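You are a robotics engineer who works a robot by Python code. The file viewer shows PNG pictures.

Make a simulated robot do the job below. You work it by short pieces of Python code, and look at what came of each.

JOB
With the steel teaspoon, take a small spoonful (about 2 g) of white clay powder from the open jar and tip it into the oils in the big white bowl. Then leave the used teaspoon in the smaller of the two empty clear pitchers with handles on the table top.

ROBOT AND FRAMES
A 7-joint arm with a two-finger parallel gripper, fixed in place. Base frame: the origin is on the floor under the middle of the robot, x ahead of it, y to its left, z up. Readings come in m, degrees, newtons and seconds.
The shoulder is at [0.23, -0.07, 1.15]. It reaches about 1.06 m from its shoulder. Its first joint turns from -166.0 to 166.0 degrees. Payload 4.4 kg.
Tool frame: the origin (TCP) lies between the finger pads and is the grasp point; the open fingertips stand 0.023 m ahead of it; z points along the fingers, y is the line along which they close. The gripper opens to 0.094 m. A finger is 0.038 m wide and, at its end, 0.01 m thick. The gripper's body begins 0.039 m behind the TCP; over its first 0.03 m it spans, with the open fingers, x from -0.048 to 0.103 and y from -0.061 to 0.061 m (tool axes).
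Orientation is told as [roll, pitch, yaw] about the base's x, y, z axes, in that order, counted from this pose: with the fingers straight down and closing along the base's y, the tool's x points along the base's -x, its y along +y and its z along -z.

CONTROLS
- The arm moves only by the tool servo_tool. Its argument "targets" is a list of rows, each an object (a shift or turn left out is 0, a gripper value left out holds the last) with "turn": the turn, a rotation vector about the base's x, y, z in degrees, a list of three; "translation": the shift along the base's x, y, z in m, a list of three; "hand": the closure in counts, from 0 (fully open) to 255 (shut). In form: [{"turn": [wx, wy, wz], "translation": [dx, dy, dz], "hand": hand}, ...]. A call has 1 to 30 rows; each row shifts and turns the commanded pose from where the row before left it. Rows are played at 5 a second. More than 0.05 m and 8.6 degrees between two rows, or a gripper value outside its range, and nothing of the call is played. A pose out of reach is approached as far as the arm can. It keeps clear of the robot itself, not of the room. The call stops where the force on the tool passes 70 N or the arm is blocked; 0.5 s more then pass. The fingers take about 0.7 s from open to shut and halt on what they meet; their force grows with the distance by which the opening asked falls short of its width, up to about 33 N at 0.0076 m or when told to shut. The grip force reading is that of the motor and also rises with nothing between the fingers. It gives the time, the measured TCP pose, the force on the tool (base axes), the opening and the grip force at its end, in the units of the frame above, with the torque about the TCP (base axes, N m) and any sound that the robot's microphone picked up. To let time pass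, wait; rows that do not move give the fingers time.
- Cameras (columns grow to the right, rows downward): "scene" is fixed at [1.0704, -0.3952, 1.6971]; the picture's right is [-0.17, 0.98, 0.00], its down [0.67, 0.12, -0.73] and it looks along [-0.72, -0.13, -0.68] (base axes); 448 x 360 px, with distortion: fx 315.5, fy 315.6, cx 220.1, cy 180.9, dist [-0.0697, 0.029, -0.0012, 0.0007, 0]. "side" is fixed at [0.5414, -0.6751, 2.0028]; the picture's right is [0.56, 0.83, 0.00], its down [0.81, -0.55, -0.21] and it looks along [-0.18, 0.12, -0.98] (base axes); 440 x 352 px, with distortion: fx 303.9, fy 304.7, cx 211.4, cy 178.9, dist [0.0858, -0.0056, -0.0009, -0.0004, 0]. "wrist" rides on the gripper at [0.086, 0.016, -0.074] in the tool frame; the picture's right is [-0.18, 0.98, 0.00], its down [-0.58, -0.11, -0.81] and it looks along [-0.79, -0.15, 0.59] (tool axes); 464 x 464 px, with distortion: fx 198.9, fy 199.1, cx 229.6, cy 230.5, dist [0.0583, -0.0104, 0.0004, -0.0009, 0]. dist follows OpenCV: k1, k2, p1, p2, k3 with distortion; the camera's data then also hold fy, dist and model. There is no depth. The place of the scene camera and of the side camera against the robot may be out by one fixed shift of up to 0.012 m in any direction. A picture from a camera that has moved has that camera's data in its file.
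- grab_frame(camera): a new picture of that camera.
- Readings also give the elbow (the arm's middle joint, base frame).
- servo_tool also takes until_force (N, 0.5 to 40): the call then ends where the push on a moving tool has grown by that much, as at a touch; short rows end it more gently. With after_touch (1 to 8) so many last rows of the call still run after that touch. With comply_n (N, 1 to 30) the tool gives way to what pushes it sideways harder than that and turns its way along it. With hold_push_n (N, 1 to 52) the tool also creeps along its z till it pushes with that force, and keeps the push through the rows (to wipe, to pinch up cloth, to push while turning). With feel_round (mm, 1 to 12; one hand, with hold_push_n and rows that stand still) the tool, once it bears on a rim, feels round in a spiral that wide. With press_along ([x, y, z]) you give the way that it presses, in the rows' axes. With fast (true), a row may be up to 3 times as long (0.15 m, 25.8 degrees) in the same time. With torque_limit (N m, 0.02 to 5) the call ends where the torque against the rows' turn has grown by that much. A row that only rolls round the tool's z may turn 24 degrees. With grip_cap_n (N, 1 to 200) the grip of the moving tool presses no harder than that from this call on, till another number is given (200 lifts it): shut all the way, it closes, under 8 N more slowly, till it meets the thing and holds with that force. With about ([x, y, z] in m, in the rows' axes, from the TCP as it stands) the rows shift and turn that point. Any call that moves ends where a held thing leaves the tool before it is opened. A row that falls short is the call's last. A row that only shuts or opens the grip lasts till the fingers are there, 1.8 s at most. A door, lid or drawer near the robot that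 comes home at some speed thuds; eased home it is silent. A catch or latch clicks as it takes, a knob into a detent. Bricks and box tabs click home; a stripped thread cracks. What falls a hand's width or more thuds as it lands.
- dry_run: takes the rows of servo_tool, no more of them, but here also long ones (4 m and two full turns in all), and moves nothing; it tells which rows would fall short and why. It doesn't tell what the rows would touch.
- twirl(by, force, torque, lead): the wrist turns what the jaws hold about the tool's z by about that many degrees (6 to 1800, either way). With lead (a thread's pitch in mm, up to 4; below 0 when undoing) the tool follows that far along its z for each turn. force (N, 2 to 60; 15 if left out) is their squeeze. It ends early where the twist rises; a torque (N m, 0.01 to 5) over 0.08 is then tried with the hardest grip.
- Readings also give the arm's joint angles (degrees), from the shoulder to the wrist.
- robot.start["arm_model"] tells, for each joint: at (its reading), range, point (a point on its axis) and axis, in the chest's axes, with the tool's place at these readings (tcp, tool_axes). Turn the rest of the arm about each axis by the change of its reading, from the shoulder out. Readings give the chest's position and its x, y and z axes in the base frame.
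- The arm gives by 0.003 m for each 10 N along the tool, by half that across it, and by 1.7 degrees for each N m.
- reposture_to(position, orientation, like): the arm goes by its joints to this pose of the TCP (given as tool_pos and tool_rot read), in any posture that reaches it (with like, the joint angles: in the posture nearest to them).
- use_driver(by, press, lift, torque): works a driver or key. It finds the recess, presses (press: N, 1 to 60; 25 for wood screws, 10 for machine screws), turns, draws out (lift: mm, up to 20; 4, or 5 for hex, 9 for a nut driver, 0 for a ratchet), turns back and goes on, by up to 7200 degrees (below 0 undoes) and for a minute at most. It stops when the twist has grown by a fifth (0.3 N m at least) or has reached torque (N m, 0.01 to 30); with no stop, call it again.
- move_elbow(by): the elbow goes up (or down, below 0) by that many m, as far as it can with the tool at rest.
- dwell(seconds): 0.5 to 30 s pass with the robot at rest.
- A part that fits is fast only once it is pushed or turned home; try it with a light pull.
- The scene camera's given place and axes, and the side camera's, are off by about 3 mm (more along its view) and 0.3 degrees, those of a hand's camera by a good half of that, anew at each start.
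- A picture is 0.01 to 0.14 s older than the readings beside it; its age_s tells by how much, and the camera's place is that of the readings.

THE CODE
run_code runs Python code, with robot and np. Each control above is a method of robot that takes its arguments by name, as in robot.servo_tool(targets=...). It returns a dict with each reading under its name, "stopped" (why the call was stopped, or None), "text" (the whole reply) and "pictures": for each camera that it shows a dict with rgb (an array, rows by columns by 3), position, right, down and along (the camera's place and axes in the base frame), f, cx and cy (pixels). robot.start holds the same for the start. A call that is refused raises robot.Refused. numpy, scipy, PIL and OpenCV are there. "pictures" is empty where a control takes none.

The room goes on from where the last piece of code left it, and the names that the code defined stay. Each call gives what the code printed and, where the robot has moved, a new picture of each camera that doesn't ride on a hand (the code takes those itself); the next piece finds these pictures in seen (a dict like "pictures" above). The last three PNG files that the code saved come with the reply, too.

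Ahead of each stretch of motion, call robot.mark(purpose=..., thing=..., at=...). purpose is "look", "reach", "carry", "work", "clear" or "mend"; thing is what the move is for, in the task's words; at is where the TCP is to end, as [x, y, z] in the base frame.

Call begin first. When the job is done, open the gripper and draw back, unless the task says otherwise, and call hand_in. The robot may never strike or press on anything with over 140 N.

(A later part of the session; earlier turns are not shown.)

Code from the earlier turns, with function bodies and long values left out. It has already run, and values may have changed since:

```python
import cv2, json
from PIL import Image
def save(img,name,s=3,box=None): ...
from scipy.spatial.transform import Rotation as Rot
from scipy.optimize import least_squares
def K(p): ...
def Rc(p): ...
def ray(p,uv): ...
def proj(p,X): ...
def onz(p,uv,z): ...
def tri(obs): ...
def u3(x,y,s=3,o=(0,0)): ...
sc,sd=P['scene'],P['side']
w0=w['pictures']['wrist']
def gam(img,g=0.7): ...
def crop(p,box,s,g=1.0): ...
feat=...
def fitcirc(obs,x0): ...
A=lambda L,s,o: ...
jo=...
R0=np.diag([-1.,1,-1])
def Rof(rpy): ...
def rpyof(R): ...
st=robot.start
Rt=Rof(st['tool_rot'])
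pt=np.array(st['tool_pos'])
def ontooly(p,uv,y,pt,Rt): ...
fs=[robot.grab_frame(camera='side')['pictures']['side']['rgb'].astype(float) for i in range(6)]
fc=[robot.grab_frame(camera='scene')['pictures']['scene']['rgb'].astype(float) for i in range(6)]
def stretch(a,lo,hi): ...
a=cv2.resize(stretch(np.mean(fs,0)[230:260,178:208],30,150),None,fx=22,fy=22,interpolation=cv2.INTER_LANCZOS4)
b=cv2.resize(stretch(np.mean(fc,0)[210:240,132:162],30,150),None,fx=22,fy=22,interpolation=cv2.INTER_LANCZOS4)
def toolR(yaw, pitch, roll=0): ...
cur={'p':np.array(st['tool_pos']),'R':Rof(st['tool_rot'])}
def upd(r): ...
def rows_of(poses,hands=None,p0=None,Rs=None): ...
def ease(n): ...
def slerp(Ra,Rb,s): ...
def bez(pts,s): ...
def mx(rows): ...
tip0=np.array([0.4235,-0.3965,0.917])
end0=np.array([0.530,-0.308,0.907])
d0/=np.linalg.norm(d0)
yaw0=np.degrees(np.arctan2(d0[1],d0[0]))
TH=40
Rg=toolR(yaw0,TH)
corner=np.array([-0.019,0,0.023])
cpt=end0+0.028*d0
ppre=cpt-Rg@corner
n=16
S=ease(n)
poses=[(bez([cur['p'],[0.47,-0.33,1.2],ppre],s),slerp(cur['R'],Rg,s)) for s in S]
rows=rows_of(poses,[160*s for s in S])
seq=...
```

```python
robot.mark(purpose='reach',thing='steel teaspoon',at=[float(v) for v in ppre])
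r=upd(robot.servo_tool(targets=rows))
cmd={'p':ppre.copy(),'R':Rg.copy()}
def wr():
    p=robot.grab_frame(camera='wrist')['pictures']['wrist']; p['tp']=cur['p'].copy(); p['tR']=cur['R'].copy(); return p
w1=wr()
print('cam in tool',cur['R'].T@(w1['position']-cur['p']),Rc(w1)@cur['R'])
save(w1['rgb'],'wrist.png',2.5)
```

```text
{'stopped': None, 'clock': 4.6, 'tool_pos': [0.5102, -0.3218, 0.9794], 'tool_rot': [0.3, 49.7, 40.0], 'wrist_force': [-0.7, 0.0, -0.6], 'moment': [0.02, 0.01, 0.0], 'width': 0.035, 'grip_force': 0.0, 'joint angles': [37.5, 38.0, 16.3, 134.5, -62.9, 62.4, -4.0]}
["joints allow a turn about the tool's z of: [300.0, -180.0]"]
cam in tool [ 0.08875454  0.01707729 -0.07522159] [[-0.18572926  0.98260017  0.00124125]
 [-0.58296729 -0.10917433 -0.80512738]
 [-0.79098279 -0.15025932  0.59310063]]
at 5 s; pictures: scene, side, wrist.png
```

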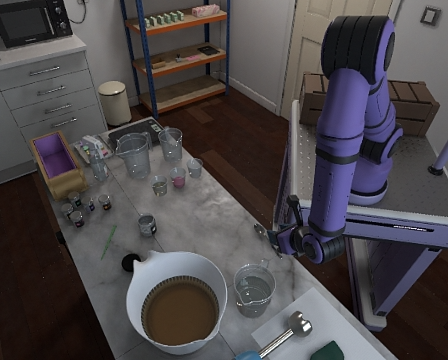

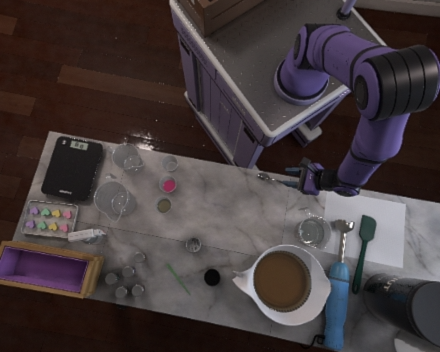

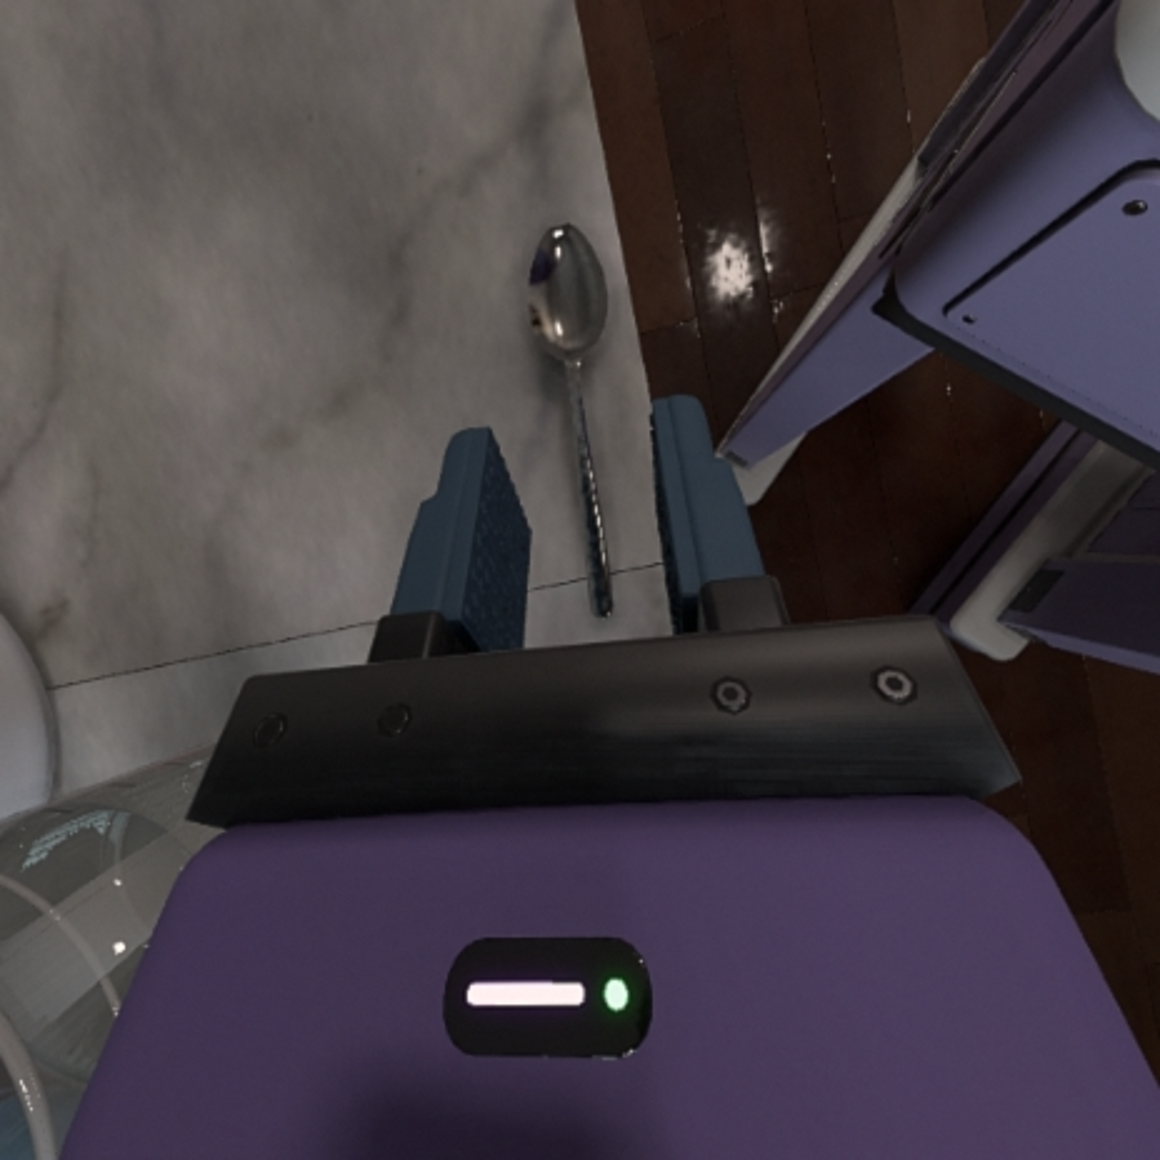

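```python
Image.fromarray(crop(w1,(195,80,265,170),12,.7)).save('a.png')
Image.fromarray(crop(w1,(175,150,295,270),9,.6)).save('b.png')
print('cam in cmd tool',cmd['R'].T@(w1['position']-cmd['p']),Rc(w1)@cmd['R'])
for n,uv in [('tip',(562,224)),('neck',(574,364)),('end',(605,616))]:
    print(n,tri([(w1,u3(*uv,2.5)),(w0,feat[n][2])]),tri([(w1,u3(*uv,2.5)),(w0,feat[n][2]),(sc,feat[n][0]),(sd,feat[n][1])]))
```

```text
cam in cmd tool [ 0.09018043  0.018724   -0.07370836] [[-0.1826861   0.98317046 -0.00127673]
 [-0.57908787 -0.10865145 -0.80799264]
 [-0.79453321 -0.14686968  0.5891912 ]]
tip (array([ 0.4250712 , -0.39406422,  0.91271545]), [0.001, 0.001]) (array([ 0.42374508, -0.39547106,  0.91447835]), [0.0031, 0.0011, 0.0048, 0.0019])
neck (array([ 0.46252189, -0.362278  ,  0.91887878]), [0.0004, 0.0004]) (array([ 0.46185073, -0.36354229,  0.91938887]), [0.0013, 0.0016, 0.0024, 0.0004])
end (array([ 0.53284865, -0.30601406,  0.90467467]), [0.0006, 0.0006]) (array([ 0.53067495, -0.30743647,  0.90736763]), [0.0025, 0.0005, 0.0024, 0.0021])
at 5 s; pictures: a.png, b.png
```

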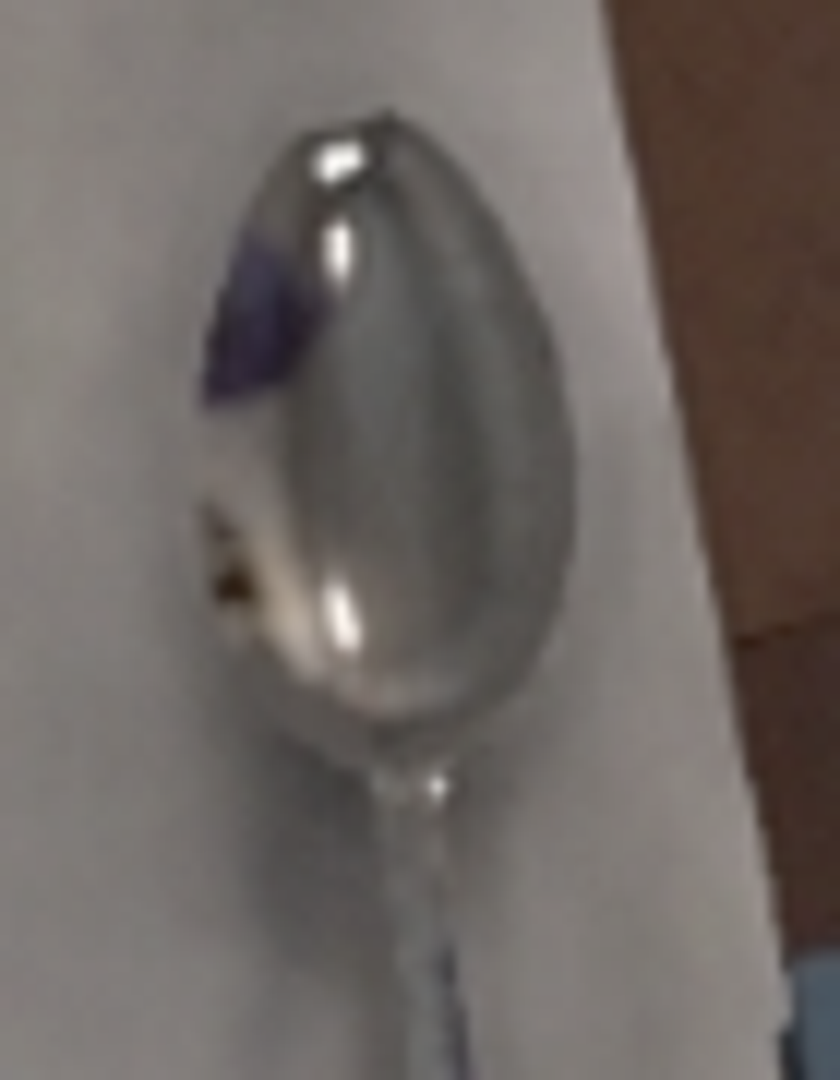

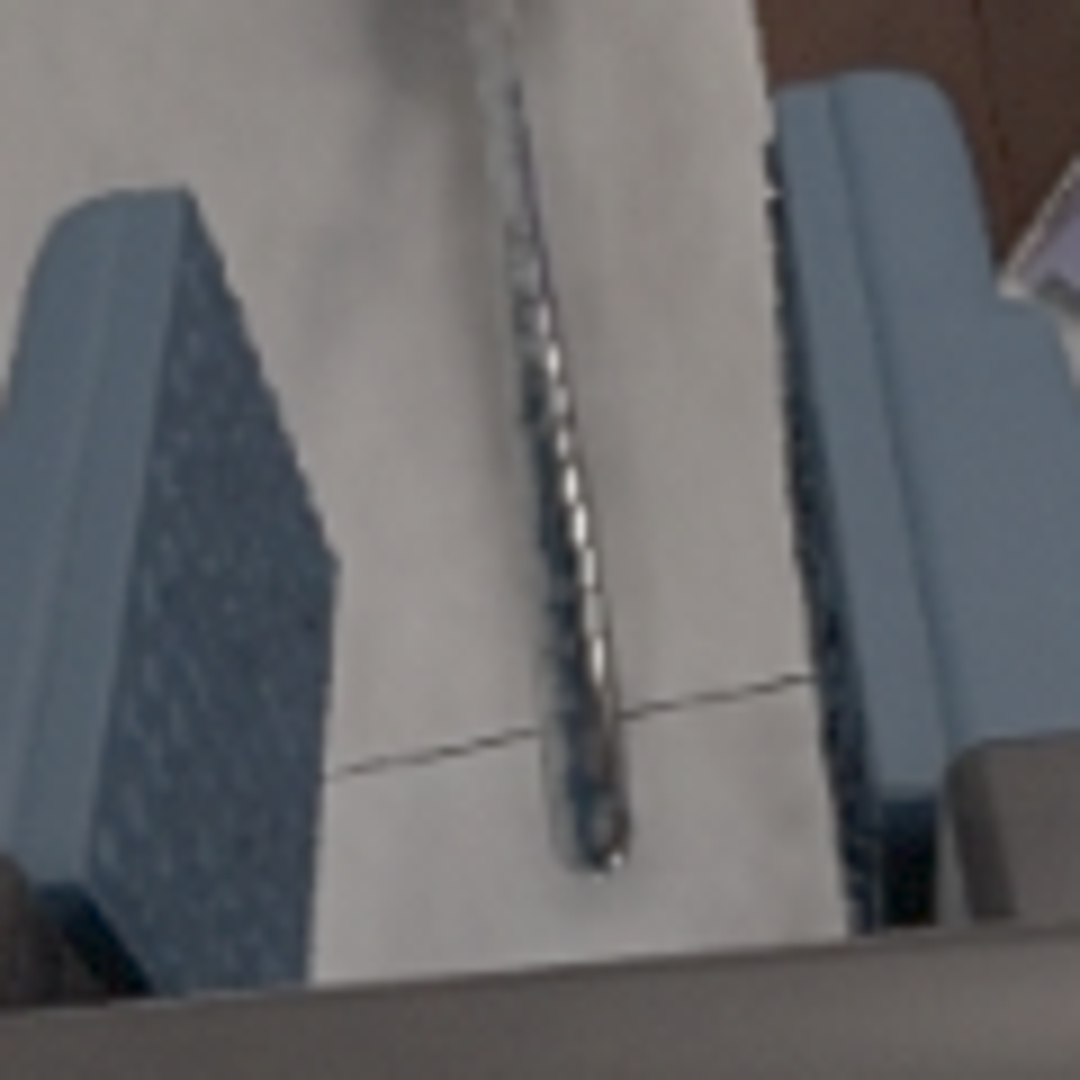

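```python
Image.fromarray(crop(w0,(105,170,185,270),10,.55)).save('a.png')
Image.fromarray(crop(w0,(300,140,380,255),9,.55)).save('b.png')
```

```text
at 5 s; pictures: a.png, b.png
```

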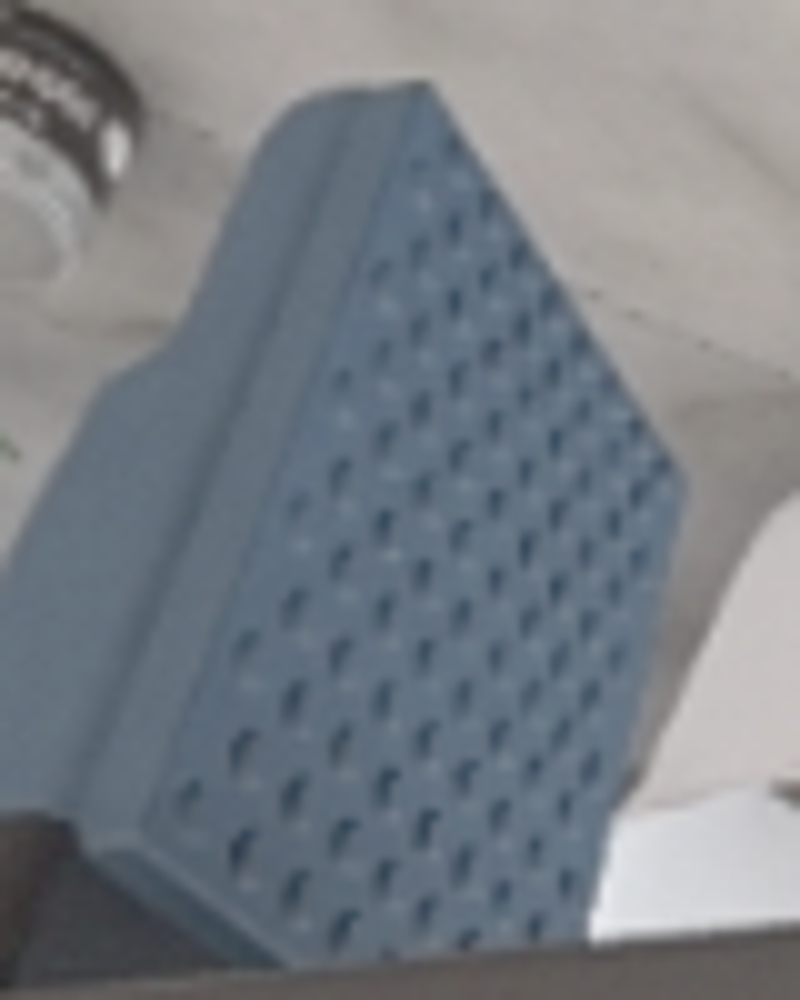

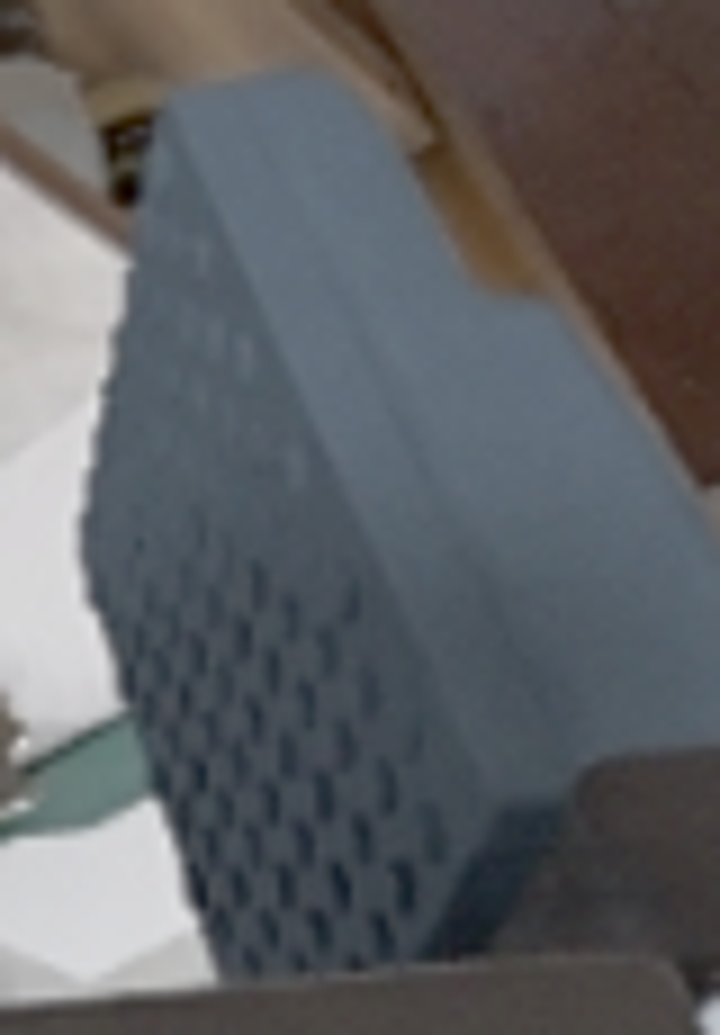

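```python
Rn=(Rc(w1)@cur['R']+Rc(w0)@Rt)/2; U,_,Vt=np.linalg.svd(Rn); Rn=U@Vt
def camT(c,Rm): return dict(w1,position=np.array(c),right=Rm[0],down=Rm[1],along=Rm[2])
ob=[((1,-0.04695,1),u3(430,80,10,(105,170))),((-1,-0.04695,1),u3(690,485,10,(105,170))),((1,-0.04695,0),u3(140,838,10,(105,170))),
((1,0.04695,1),u3(168,97,9,(300,140))),((-1,0.04695,1),u3(80,560,9,(300,140))),((1,0.04695,0),u3(492,808,9,(300,140))),
((1,-0.0175,1),u3(186,188,9,(175,150))),((-1,-0.0175,1),u3(340,565,9,(175,150))),((1,-0.0175,0),u3(88,882,9,(175,150))),
((1,0.0175,1),u3(775,95,9,(175,150))),((1,0.0175,0),u3(880,798,9,(175,150)))]
def res(x):
    Rm=Rn@Rot.from_rotvec(x[3:6]).as_matrix(); p=camT(x[:3],Rm); r=[]
    for (sx,y,f),uv in ob:
        r+=list((proj(p,[sx*x[6],y+np.sign(y)*x[9],x[7] if f else x[8]])[0]-uv)/0.5)
    r+=list((x[:3]-[0.086,0.016,-0.074])/0.002)+list(x[3:6]/np.radians(0.3))+[(x[6]-0.019)/0.0005,(x[7]-0.023)/0.0005]
    return np.array(r)
s=least_squares(res,[0.086,0.016,-0.074,0,0,0,0.019,0.023,-0.025,0],x_scale=0.001);print(s.x.round(4),np.degrees(s.x[3:6]),s.fun.round(1))
cT=s.x[:3];RT=Rn@Rot.from_rotvec(s.x[3:6]).as_matrix();wT=camT(cT,RT)
# spoon in commanded tool frame, with calibrated camera
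def camW(p,R): return camT(p+R@cT,RT@R.T)
wc1=camW(cmd['p'],cmd['R']); wm1=camW(cur['p'],cur['R'])
sp={'tip':(u3(350,118,12,(195,80)),0.913),'neck':(u3(410,790,12,(195,80)),0.919),'mid':(u3(550,440,9,(175,150)),0.912),'end':(u3(598,876,9,(175,150)),0.905),'bl':(u3(195,500,12,(195,80)),0.915),'br':(u3(578,480,12,(195,80)),0.915)}
lat=cmd['R'][:,1]
for n,(uv,z) in sp.items():
    for c,pp in ((wc1,cmd['p']),(wm1,cur['p'])):
        X=onz(c,uv,z); cc=pp+cmd['R']@corner
        print(n,X.round(4),'along',((X-cc)@d0).round(4),'lat',((X-cc)@lat).round(4),end=' | ')
    print()
```

```text
[ 0.0859  0.0137 -0.0724 -0.      0.0006  0.0017  0.0187  0.0229 -0.0282
  0.0009] [-0.0011807   0.03359645  0.09794183] [-0.2  0.1  0.2 -0.2  0.7  0.6 -0.1 -0.1 -0.5 -1.2  0.4  1.1  0.9 -0.1
 -0.1  1.8 -1.3 -1.3 -0.2 -0.1 -0.1 -0.6 -0.1 -1.2  0.8 -0.   0.1  0.3
 -0.5 -0.2]
tip [ 0.431  -0.3949  0.913 ] along 0.1037 lat -0.0036 | tip [ 0.429  -0.3937  0.913 ] along 0.1031 lat -0.0034 | 
neck [ 0.4679 -0.3649  0.919 ] along 0.0561 lat -0.0041 | neck [ 0.4657 -0.3639  0.919 ] along 0.0557 lat -0.0039 | 
mid [ 0.5017 -0.3368  0.912 ] along 0.0122 lat -0.0041 | mid [ 0.4994 -0.3358  0.912 ] along 0.0118 lat -0.0039 | 
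end [ 0.537  -0.3087  0.905 ] along -0.0329 lat -0.005 | end [ 0.5347 -0.3076  0.905 ] along -0.0333 lat -0.0047 | 
bl [ 0.4584 -0.3904  0.915 ] along 0.0798 lat -0.0176 | bl [ 0.4562 -0.3892  0.915 ] along 0.0792 lat -0.0174 | 
br [ 0.4437 -0.3671  0.915 ] along 0.0762 lat 0.0097 | br [ 0.4415 -0.366   0.915 ] along 0.0757 lat 0.0099 |
at 5 s; pictures: none, as the robot has not moved
```

```python
dl=-0.004*lat-0.003*d0
dz=[0.003,0.005,0.005,0.005,0.005,0.005,0.004,0.003,0.002,0.002]+[0.001]*14
rows=[]
for i,z in enumerate(dz):
    t=np.array([0,0,-z])+(dl/5 if i<5 else 0)
    rows.append({'translation':[float(v) for v in t],'hand':int(160+min(i+1,8)/8*35)})
robot.mark(purpose='reach',thing='steel teaspoon',at=[float(v) for v in ppre+dl+[0,0,-0.047]])
r=upd(robot.servo_tool(targets=rows,until_force=2.5))
w2=wr()
Image.fromarray(crop(w2,(120,20,360,280),4.5,.7)).save('a.png')
print(w2['position'])
```

```text
{'stopped': "stopped in row 24: the force on the tool changed by as much as was asked; the commanded pose now lies on the row's line, as far along as the tool got", 'clock': 9.9, 'tool_pos': [0.515, -0.3242, 0.9285], 'tool_rot': [-0.1, 50.3, 39.8], 'wrist_force': [0.4, 0.5, 0.1], 'moment': [-0.01, 0.0, 0.02], 'width': 0.0218, 'grip_force': 0.2, 'joint angles': [35.4, 45.4, 13.7, 132.2, -66.4, 60.4, 1.3]}
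["joints allow a turn about the tool's z of: [300.0, -180.0]", "stopped in row 24: the force on the tool changed by as much as was asked; the commanded pose now lies on the row's line, as far along as the tool got"]
[ 0.5063 -0.3101  1.0444]
at 10 s; pictures: scene, side, a.png
```

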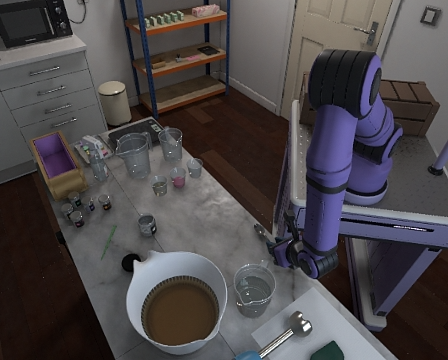

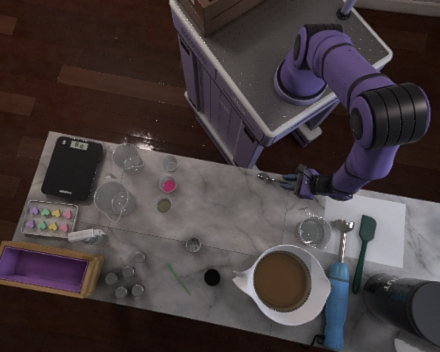

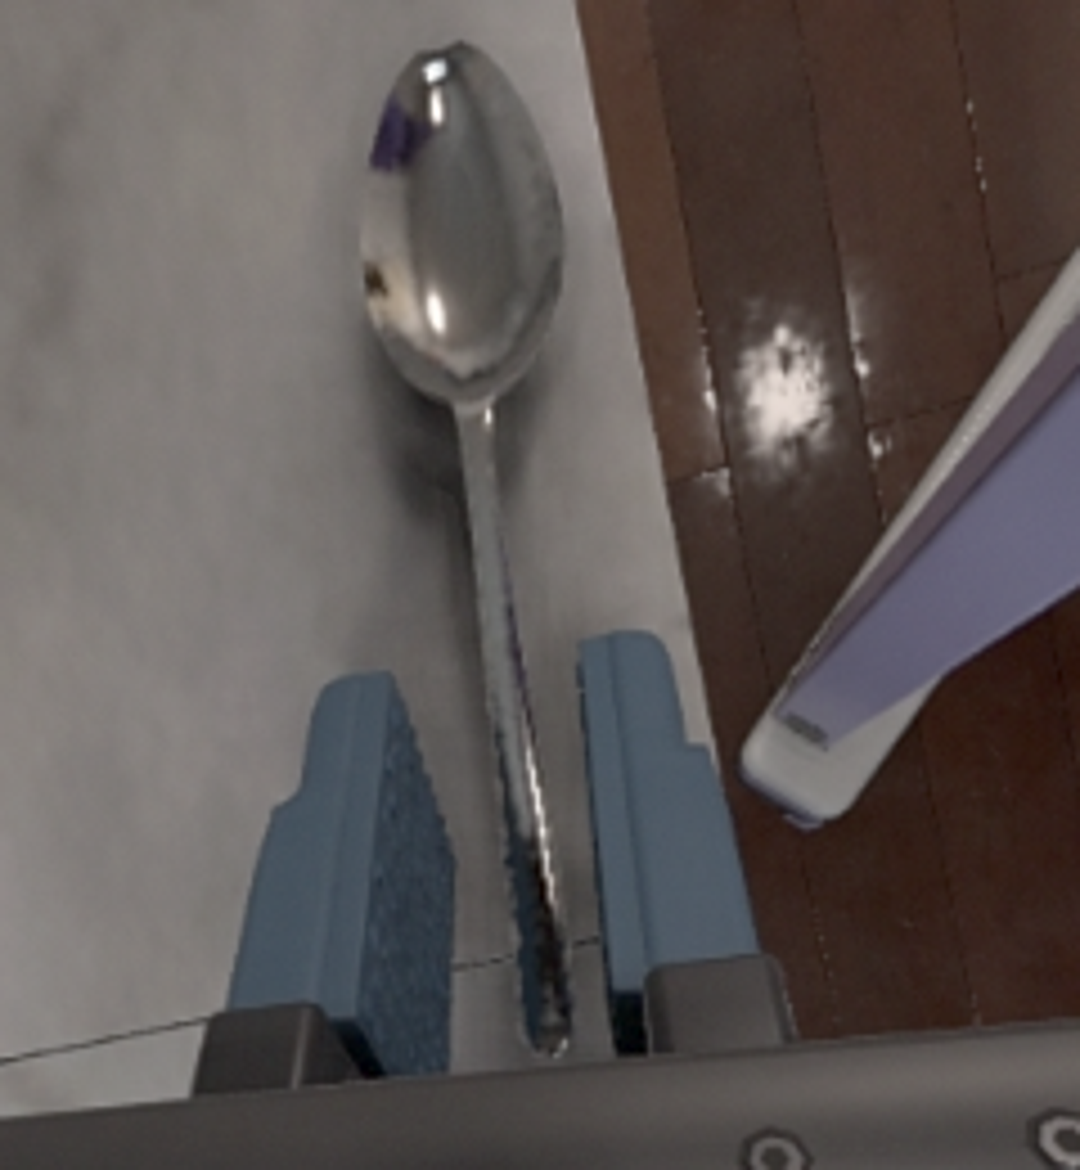

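```python
# pose of tool from the camera's given data
cN=np.array([0.0876,0.016,-0.0751])
def fixcam(w):
    R=Rc(w).T@Rn; return R
for ww in (w0,w1,w2):
    R=fixcam(ww); print(rpyof(R).round(2),(ww['position']-R@np.array([0.086,0.016,-0.074])).round(4))
o=(120,20)
f2={'tip':u3(445,43,4.5,o),'neck':u3(476,410,4.5,o),'end':u3(549,1056,4.5,o)}
f1={'tip':u3(350,120,12,(195,80)),'neck':u3(410,785,12,(195,80)),'end':u3(598,876,9,(175,150))}
for n in f2:
    print(n,tri([(w1,f1[n]),(w2,f2[n])]),tri([(w1,f1[n]),(w2,f2[n]),(w0,feat[n][2])]))
Image.fromarray(np.hstack([crop(seen['scene'],(240,205,330,285),8,.7),crop(seen['side'],(245,145,335,225),8,.7)])).save('b.png')
```

```text
[0.07 0.02 0.03] [ 0.3202 -0.3822  1.2382]
[ 0.07 49.78 39.79] [ 0.5089 -0.3219  0.9823]
[-0.1  50.1  39.62] [ 0.5154 -0.3235  0.931 ]
tip (array([ 0.42357021, -0.39512511,  0.90889884]), [0.0003, 0.0003]) (array([ 0.42527306, -0.39403844,  0.91193897]), [0.0003, 0.0009, 0.0011])
neck (array([ 0.45986266, -0.3671802 ,  0.90576668]), [0.0001, 0.0001]) (array([ 0.46307523, -0.36253575,  0.91784579]), [0.0011, 0.0008, 0.0006])
end (array([ 0.52618076, -0.30645313,  0.9473783 ]), [0.0002, 0.0002]) (array([ 0.53499669, -0.30554735,  0.90182974]), [0.0007, 0.0009, 0.0007])
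at 10 s; pictures: b.png
```

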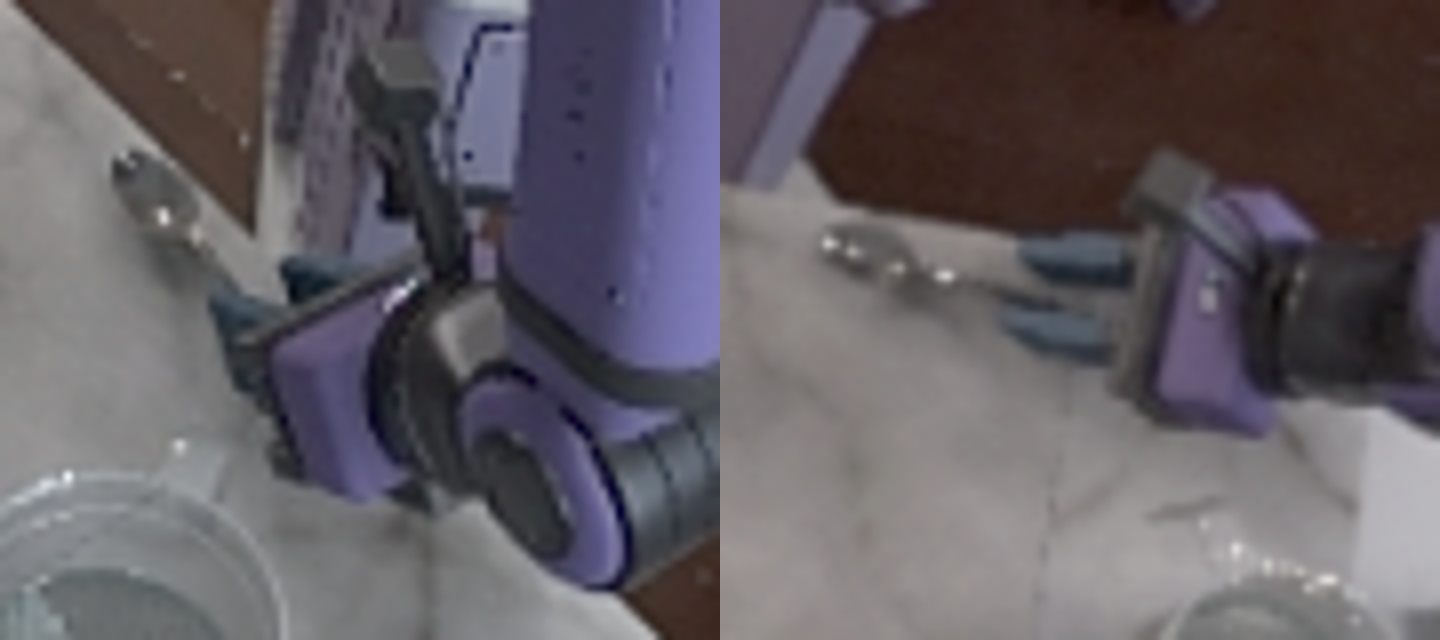

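```python
robot.mark(purpose='reach',thing='steel teaspoon',at=[0.515,-0.324,0.929])
r=upd(robot.servo_tool(targets=[{'translation':[0,0,0.0004],'hand':220},{'hand':240},{'hand':255},{'hand':255}]))
w3=wr()
Image.fromarray(crop(w3,(120,20,360,280),4.5,.7)).save('a.png')
```

```text
{'stopped': None, 'clock': 15.9, 'tool_pos': [0.5162, -0.3234, 0.9303], 'tool_rot': [0.2, 50.2, 39.9], 'wrist_force': [0.3, 0.3, 0.8], 'moment': [-0.04, -0.03, -0.03], 'width': 0.0082, 'grip_force': 5.6, 'joint angles': [35.3, 45.4, 13.8, 132.1, -66.2, 60.5, 1.2]}
['mean force: [0.09, 0.18, 0.33]', "joints allow a turn about the tool's z of: [300.0, -180.0]"]
at 16 s; pictures: scene, side, a.png
```

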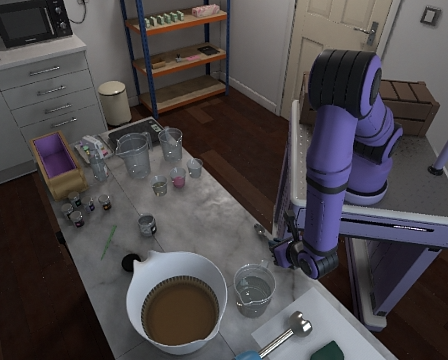

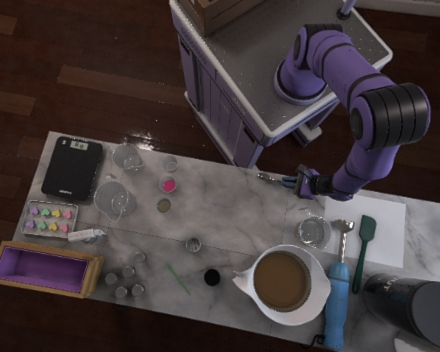

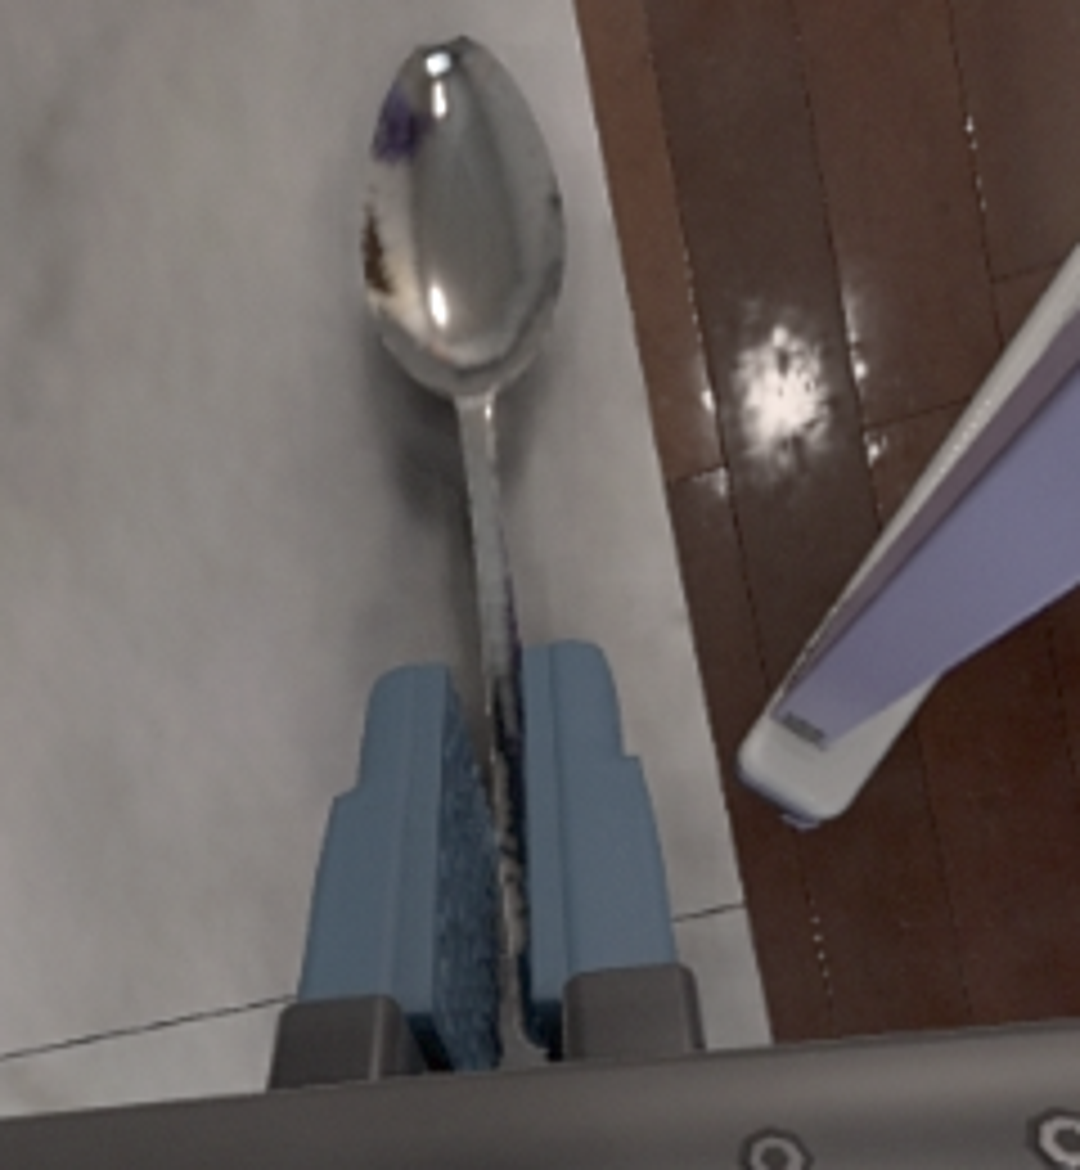

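```python
r=upd(robot.dwell(seconds=0.5))
w3b=wr()
Image.fromarray(np.hstack([crop(w2,(180,20,290,280),4.5,.7),crop(w3,(180,20,290,280),4.5,.7),crop(w3b,(180,20,290,280),4.5,.7)])).save('a.png')
```

```text
{'stopped': None, 'clock': 16.4, 'tool_pos': [0.5162, -0.3234, 0.9303], 'tool_rot': [0.2, 50.2, 39.9], 'wrist_force': [-0.2, -1.4, 0.8], 'moment': [-0.02, 0.01, 0.02], 'width': 0.0082, 'grip_force': 5.9, 'joint angles': [35.3, 45.4, 13.8, 132.1, -66.2, 60.5, 1.2]}
['mean force: [-0.11, -0.06, 0.37]']
at 16 s; pictures: scene, side, a.png
```

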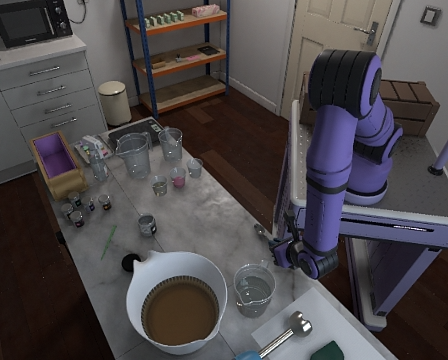

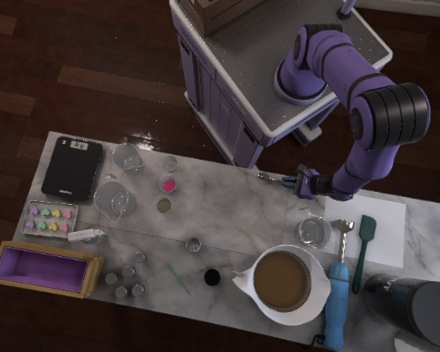

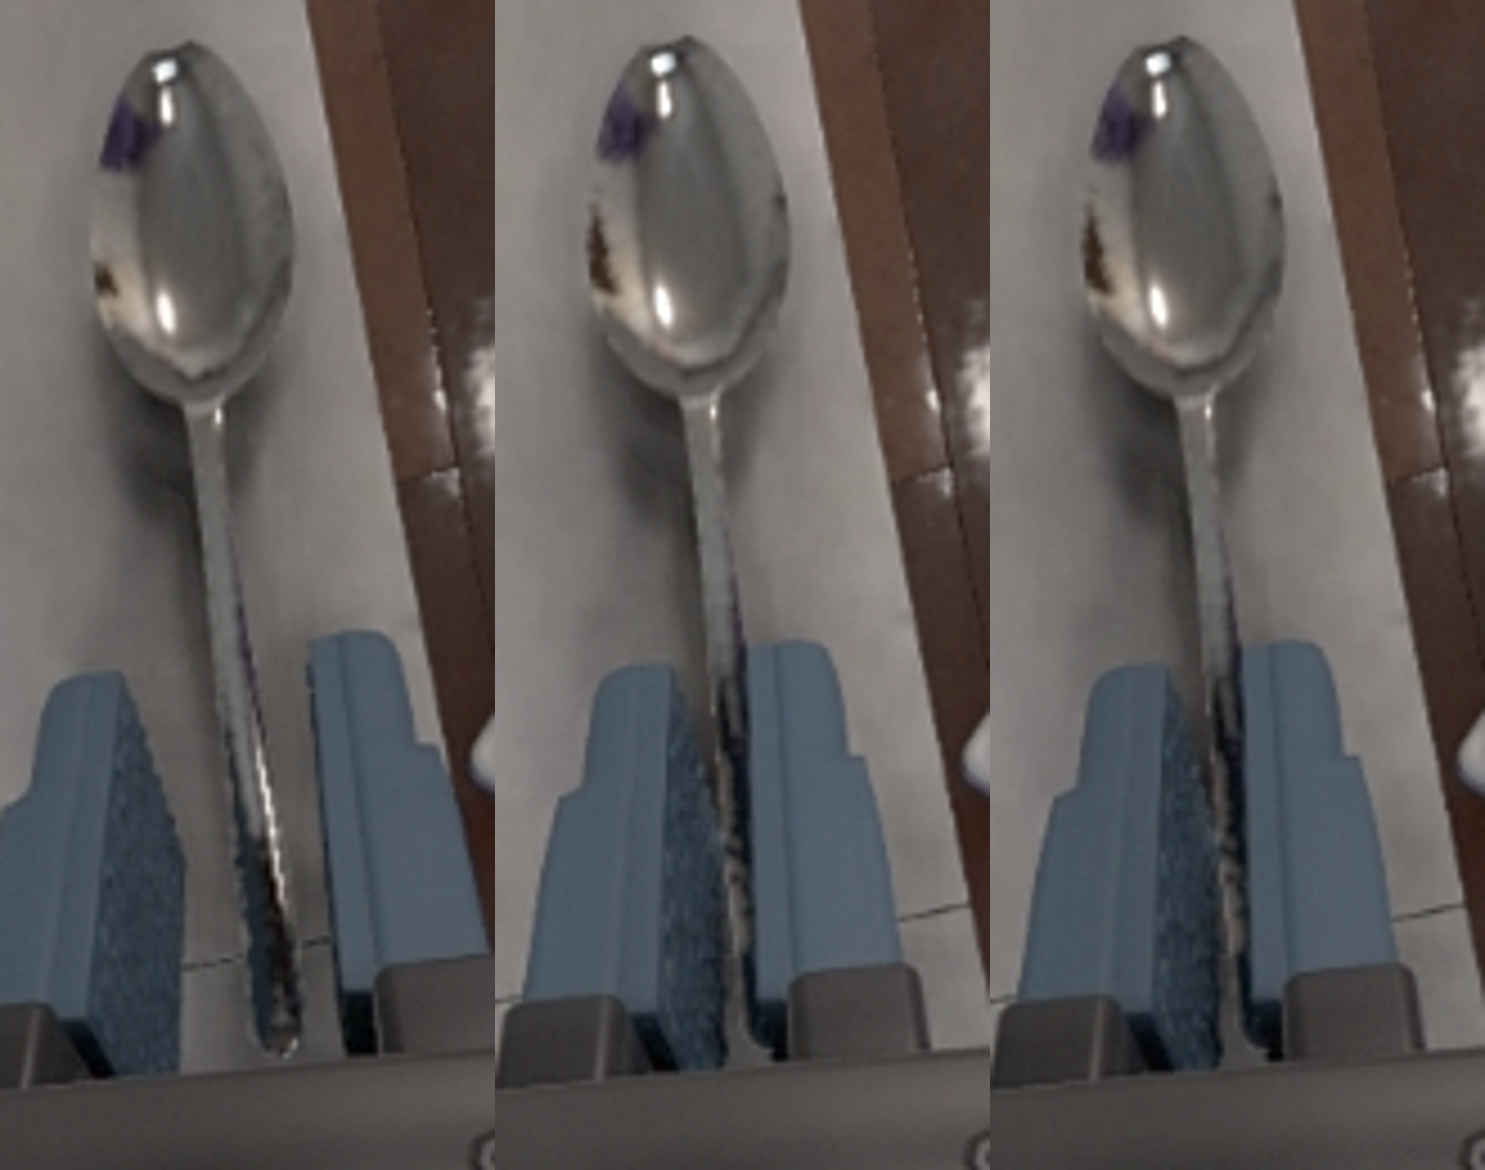

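```python
robot.mark(purpose='reach',thing='steel teaspoon',at=[0.516,-0.3235,0.930])
r=upd(robot.servo_tool(targets=[{'hand':255}],grip_cap_n=30))
w3c=wr()
Image.fromarray(np.hstack([crop(w3b,(180,20,290,280),4.5,.7),crop(w3c,(180,20,290,280),4.5,.7)])).save('a.png')
```

```text
{'stopped': None, 'clock': 16.7, 'tool_pos': [0.5162, -0.3234, 0.9303], 'tool_rot': [0.2, 50.2, 39.9], 'wrist_force': [0.0, 0.3, -0.1], 'moment': [0.05, -0.03, 0.0], 'width': 0.0082, 'grip_force': 5.8, 'joint angles': [35.3, 45.4, 13.8, 132.1, -66.2, 60.5, 1.2]}
['mean force: [-0.15, 0.41, -0.12]', "joints allow a turn about the tool's z of: [300.0, -180.0]"]
at 17 s; pictures: scene, side, a.png
```

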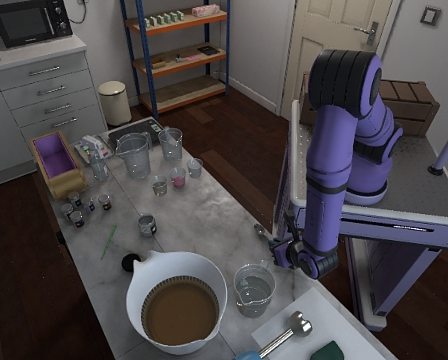

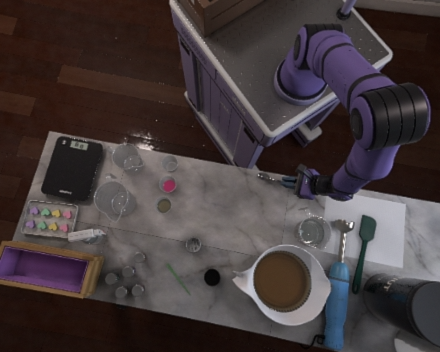

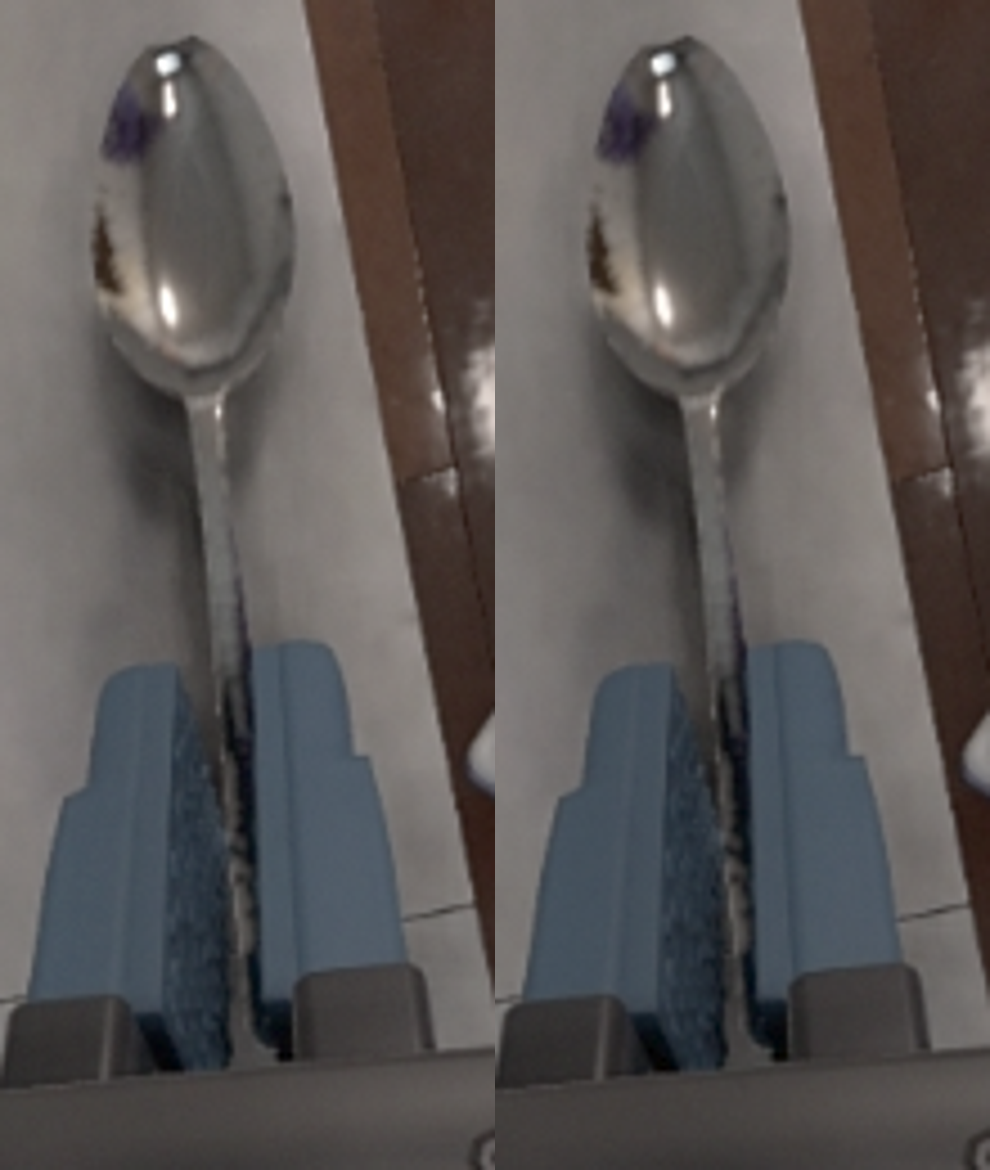

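```python
robot.mark(purpose='mend',thing='steel teaspoon',at=[0.516,-0.3235,0.930])
r=upd(robot.servo_tool(targets=[{'hand':218},{'hand':255}],grip_cap_n=200))
w3d=wr()
Image.fromarray(np.hstack([crop(w3c,(180,20,290,280),4.5,.7),crop(w3d,(180,20,290,280),4.5,.7)])).save('a.png')
```

```text
{'stopped': None, 'clock': 17.7, 'tool_pos': [0.5157, -0.3236, 0.9305], 'tool_rot': [0.3, 49.9, 39.8], 'wrist_force': [-0.1, 0.4, 0.8], 'moment': [0.02, -0.01, 0.03], 'width': 0.0072, 'grip_force': 33.1, 'joint angles': [35.5, 45.3, 13.8, 132.2, -66.3, 60.2, 1.1]}
['mean force: [0.17, -0.11, 0.06]', "joints allow a turn about the tool's z of: [300.0, -180.0]"]
at 18 s; pictures: scene, side, a.png
```

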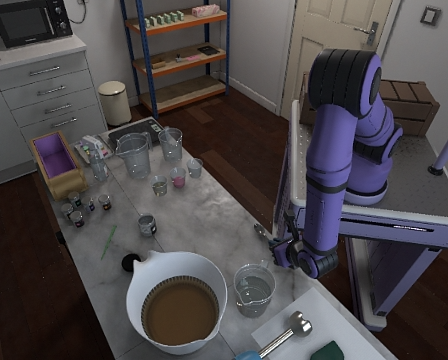

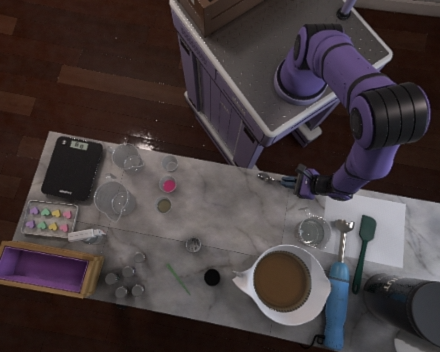

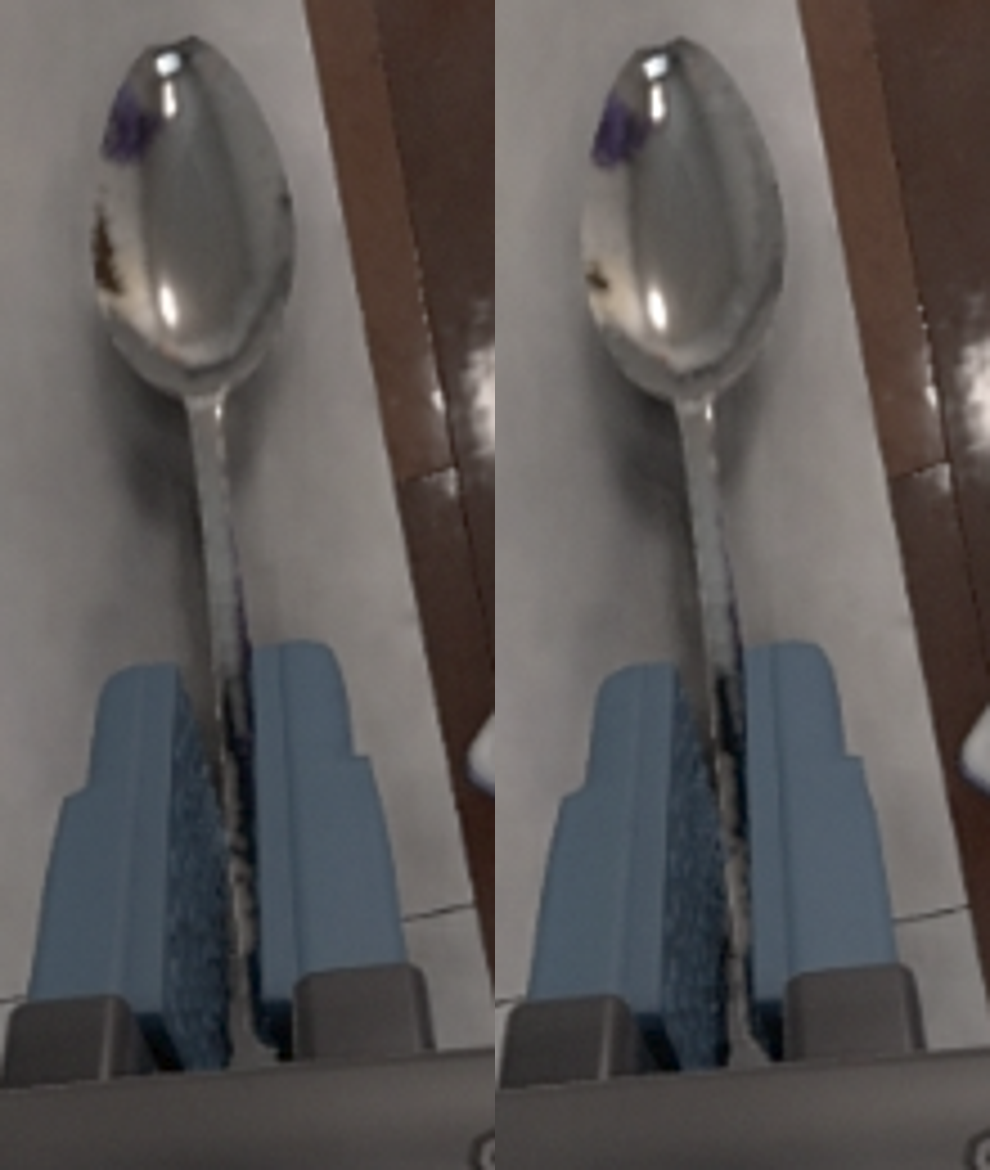

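```python
ZT=0.900
upT=np.array([np.cos(np.radians(40)),0,-np.sin(np.radians(40))]); dT=np.array([np.sin(np.radians(40)),0,np.cos(np.radians(40))])
def onh(uv,h):
    o,d=ray(wT,uv); t=((corner+upT*(h-0.0007)-o)@upT)/(d@upT); return o+d*t
o=(180,20)
SP={'tip':onh(u3(665-495,38,4.5,o),0.011),'neck':onh(u3(696-495,402,4.5,o),0.016),'bl':onh(u3(583-495,245,4.5,o),0.0125),'br':onh(u3(786-495,225,4.5,o),0.0125)}
for k,v in SP.items(): print(k,v.round(4),'along',((v-corner)@dT).round(4))
tipT=SP['tip']
# crude hand model (tool frame points)
def boxpts(x,y,z,n=4): return np.array([[a,b,c] for a in np.linspace(*x,n) for b in np.linspace(*y,n) for c in np.linspace(*z,n)])
HAND=np.vstack([boxpts((-.019,.019),(-.02,.02),(-.039,.023)),boxpts((-.048,.03),(-.061,.061),(-.1,-.039),5),boxpts((.03,.105),(-.005,.037),(-.105,-.055)),boxpts((-.06,.06),(-.06,.06),(-.24,-.12),5)])
OBS={'lye':(0.681,-0.3795,0.052,1.018),'lyeh':(0.615,-0.359,0.018,1.018),'bowl':(0.757,-0.547,0.116,1.045),'spout':(0.66,-0.67,0.03,1.04),'jar':(0.502,-0.723,0.026,0.96),'small':(0.137,-0.749,0.046,1.022),'big':(0.24,-0.853,0.055,1.052),'cup1':(0.235,-0.65,0.028,0.97),'cup2':(0.30,-0.70,0.028,0.97),'cup3':(0.345,-0.755,0.028,0.97)}
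def clear(poses,pts=HAND):
    out={k:9 for k in OBS}; out['table']=9
    for p,R in poses:
        X=p+pts@R.T
        out['table']=min(out['table'],X[:,2].min()-ZT)
        for k,(x,y,rr,h) in OBS.items():
            a=np.hypot(X[:,0]-x,X[:,1]-y)-rr; b=X[:,2]-h
            dd=np.where((a<0)&(b<0),np.maximum(a,b),np.hypot(np.maximum(a,0),np.maximum(b,0)))
            out[k]=min(out[k],dd.min())
    return {k:round(float(v),3) for k,v in out.items()}
cmd={'p':np.array([0.5163,-0.3237,0.930]),'R':Rg.copy()}
R1=toolR(-97,66); t1=np.array([0.464,-0.706,0.990]); p1=t1-R1@tipT; print(p1)
n=20;S=ease(n)
sm=lambda x:np.clip(x,0,1)**2*(3-2*np.clip(x,0,1))
poses=[(bez([cmd['p'],cmd['p']+[-0.015,-0.01,0.15],[0.455,-0.42,1.12],p1],s),slerp(Rg,R1,sm((s-0.1)/0.9))) for s in S]
rows=rows_of(poses,p0=cmd['p'],Rs=cmd['R']);print(mx(rows),clear(poses))
print([round(float((p+R@tipT)[2]),3) for p,R in poses])
print(robot.dry_run(targets=rows)['text'])
```

```text
tip [0.0589 0.0014 0.0998] along 0.1088
neck [0.0318 0.0005 0.0598] along 0.0609
bl [ 0.0449 -0.013   0.0808] along 0.0854
br [0.0428 0.0148 0.0783] along 0.0821
[ 0.47684235 -0.61252508  1.05719707]
(20, np.float64(0.0289), np.float64(6.52)) {'lye': 0.034, 'lyeh': 0.009, 'bowl': 0.101, 'spout': 0.119, 'jar': 0.101, 'small': 0.275, 'big': 0.225, 'cup1': 0.205, 'cup2': 0.157, 'cup3': 0.152, 'table': 0.003}
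[0.914, 0.922, 0.935, 0.951, 0.969, 0.988, 1.005, 1.018, 1.028, 1.033, 1.035, 1.033, 1.028, 1.021, 1.014, 1.006, 1.0, 0.995, 0.991, 0.99]
every row is in reach
at 18 s; pictures: scene, side
```

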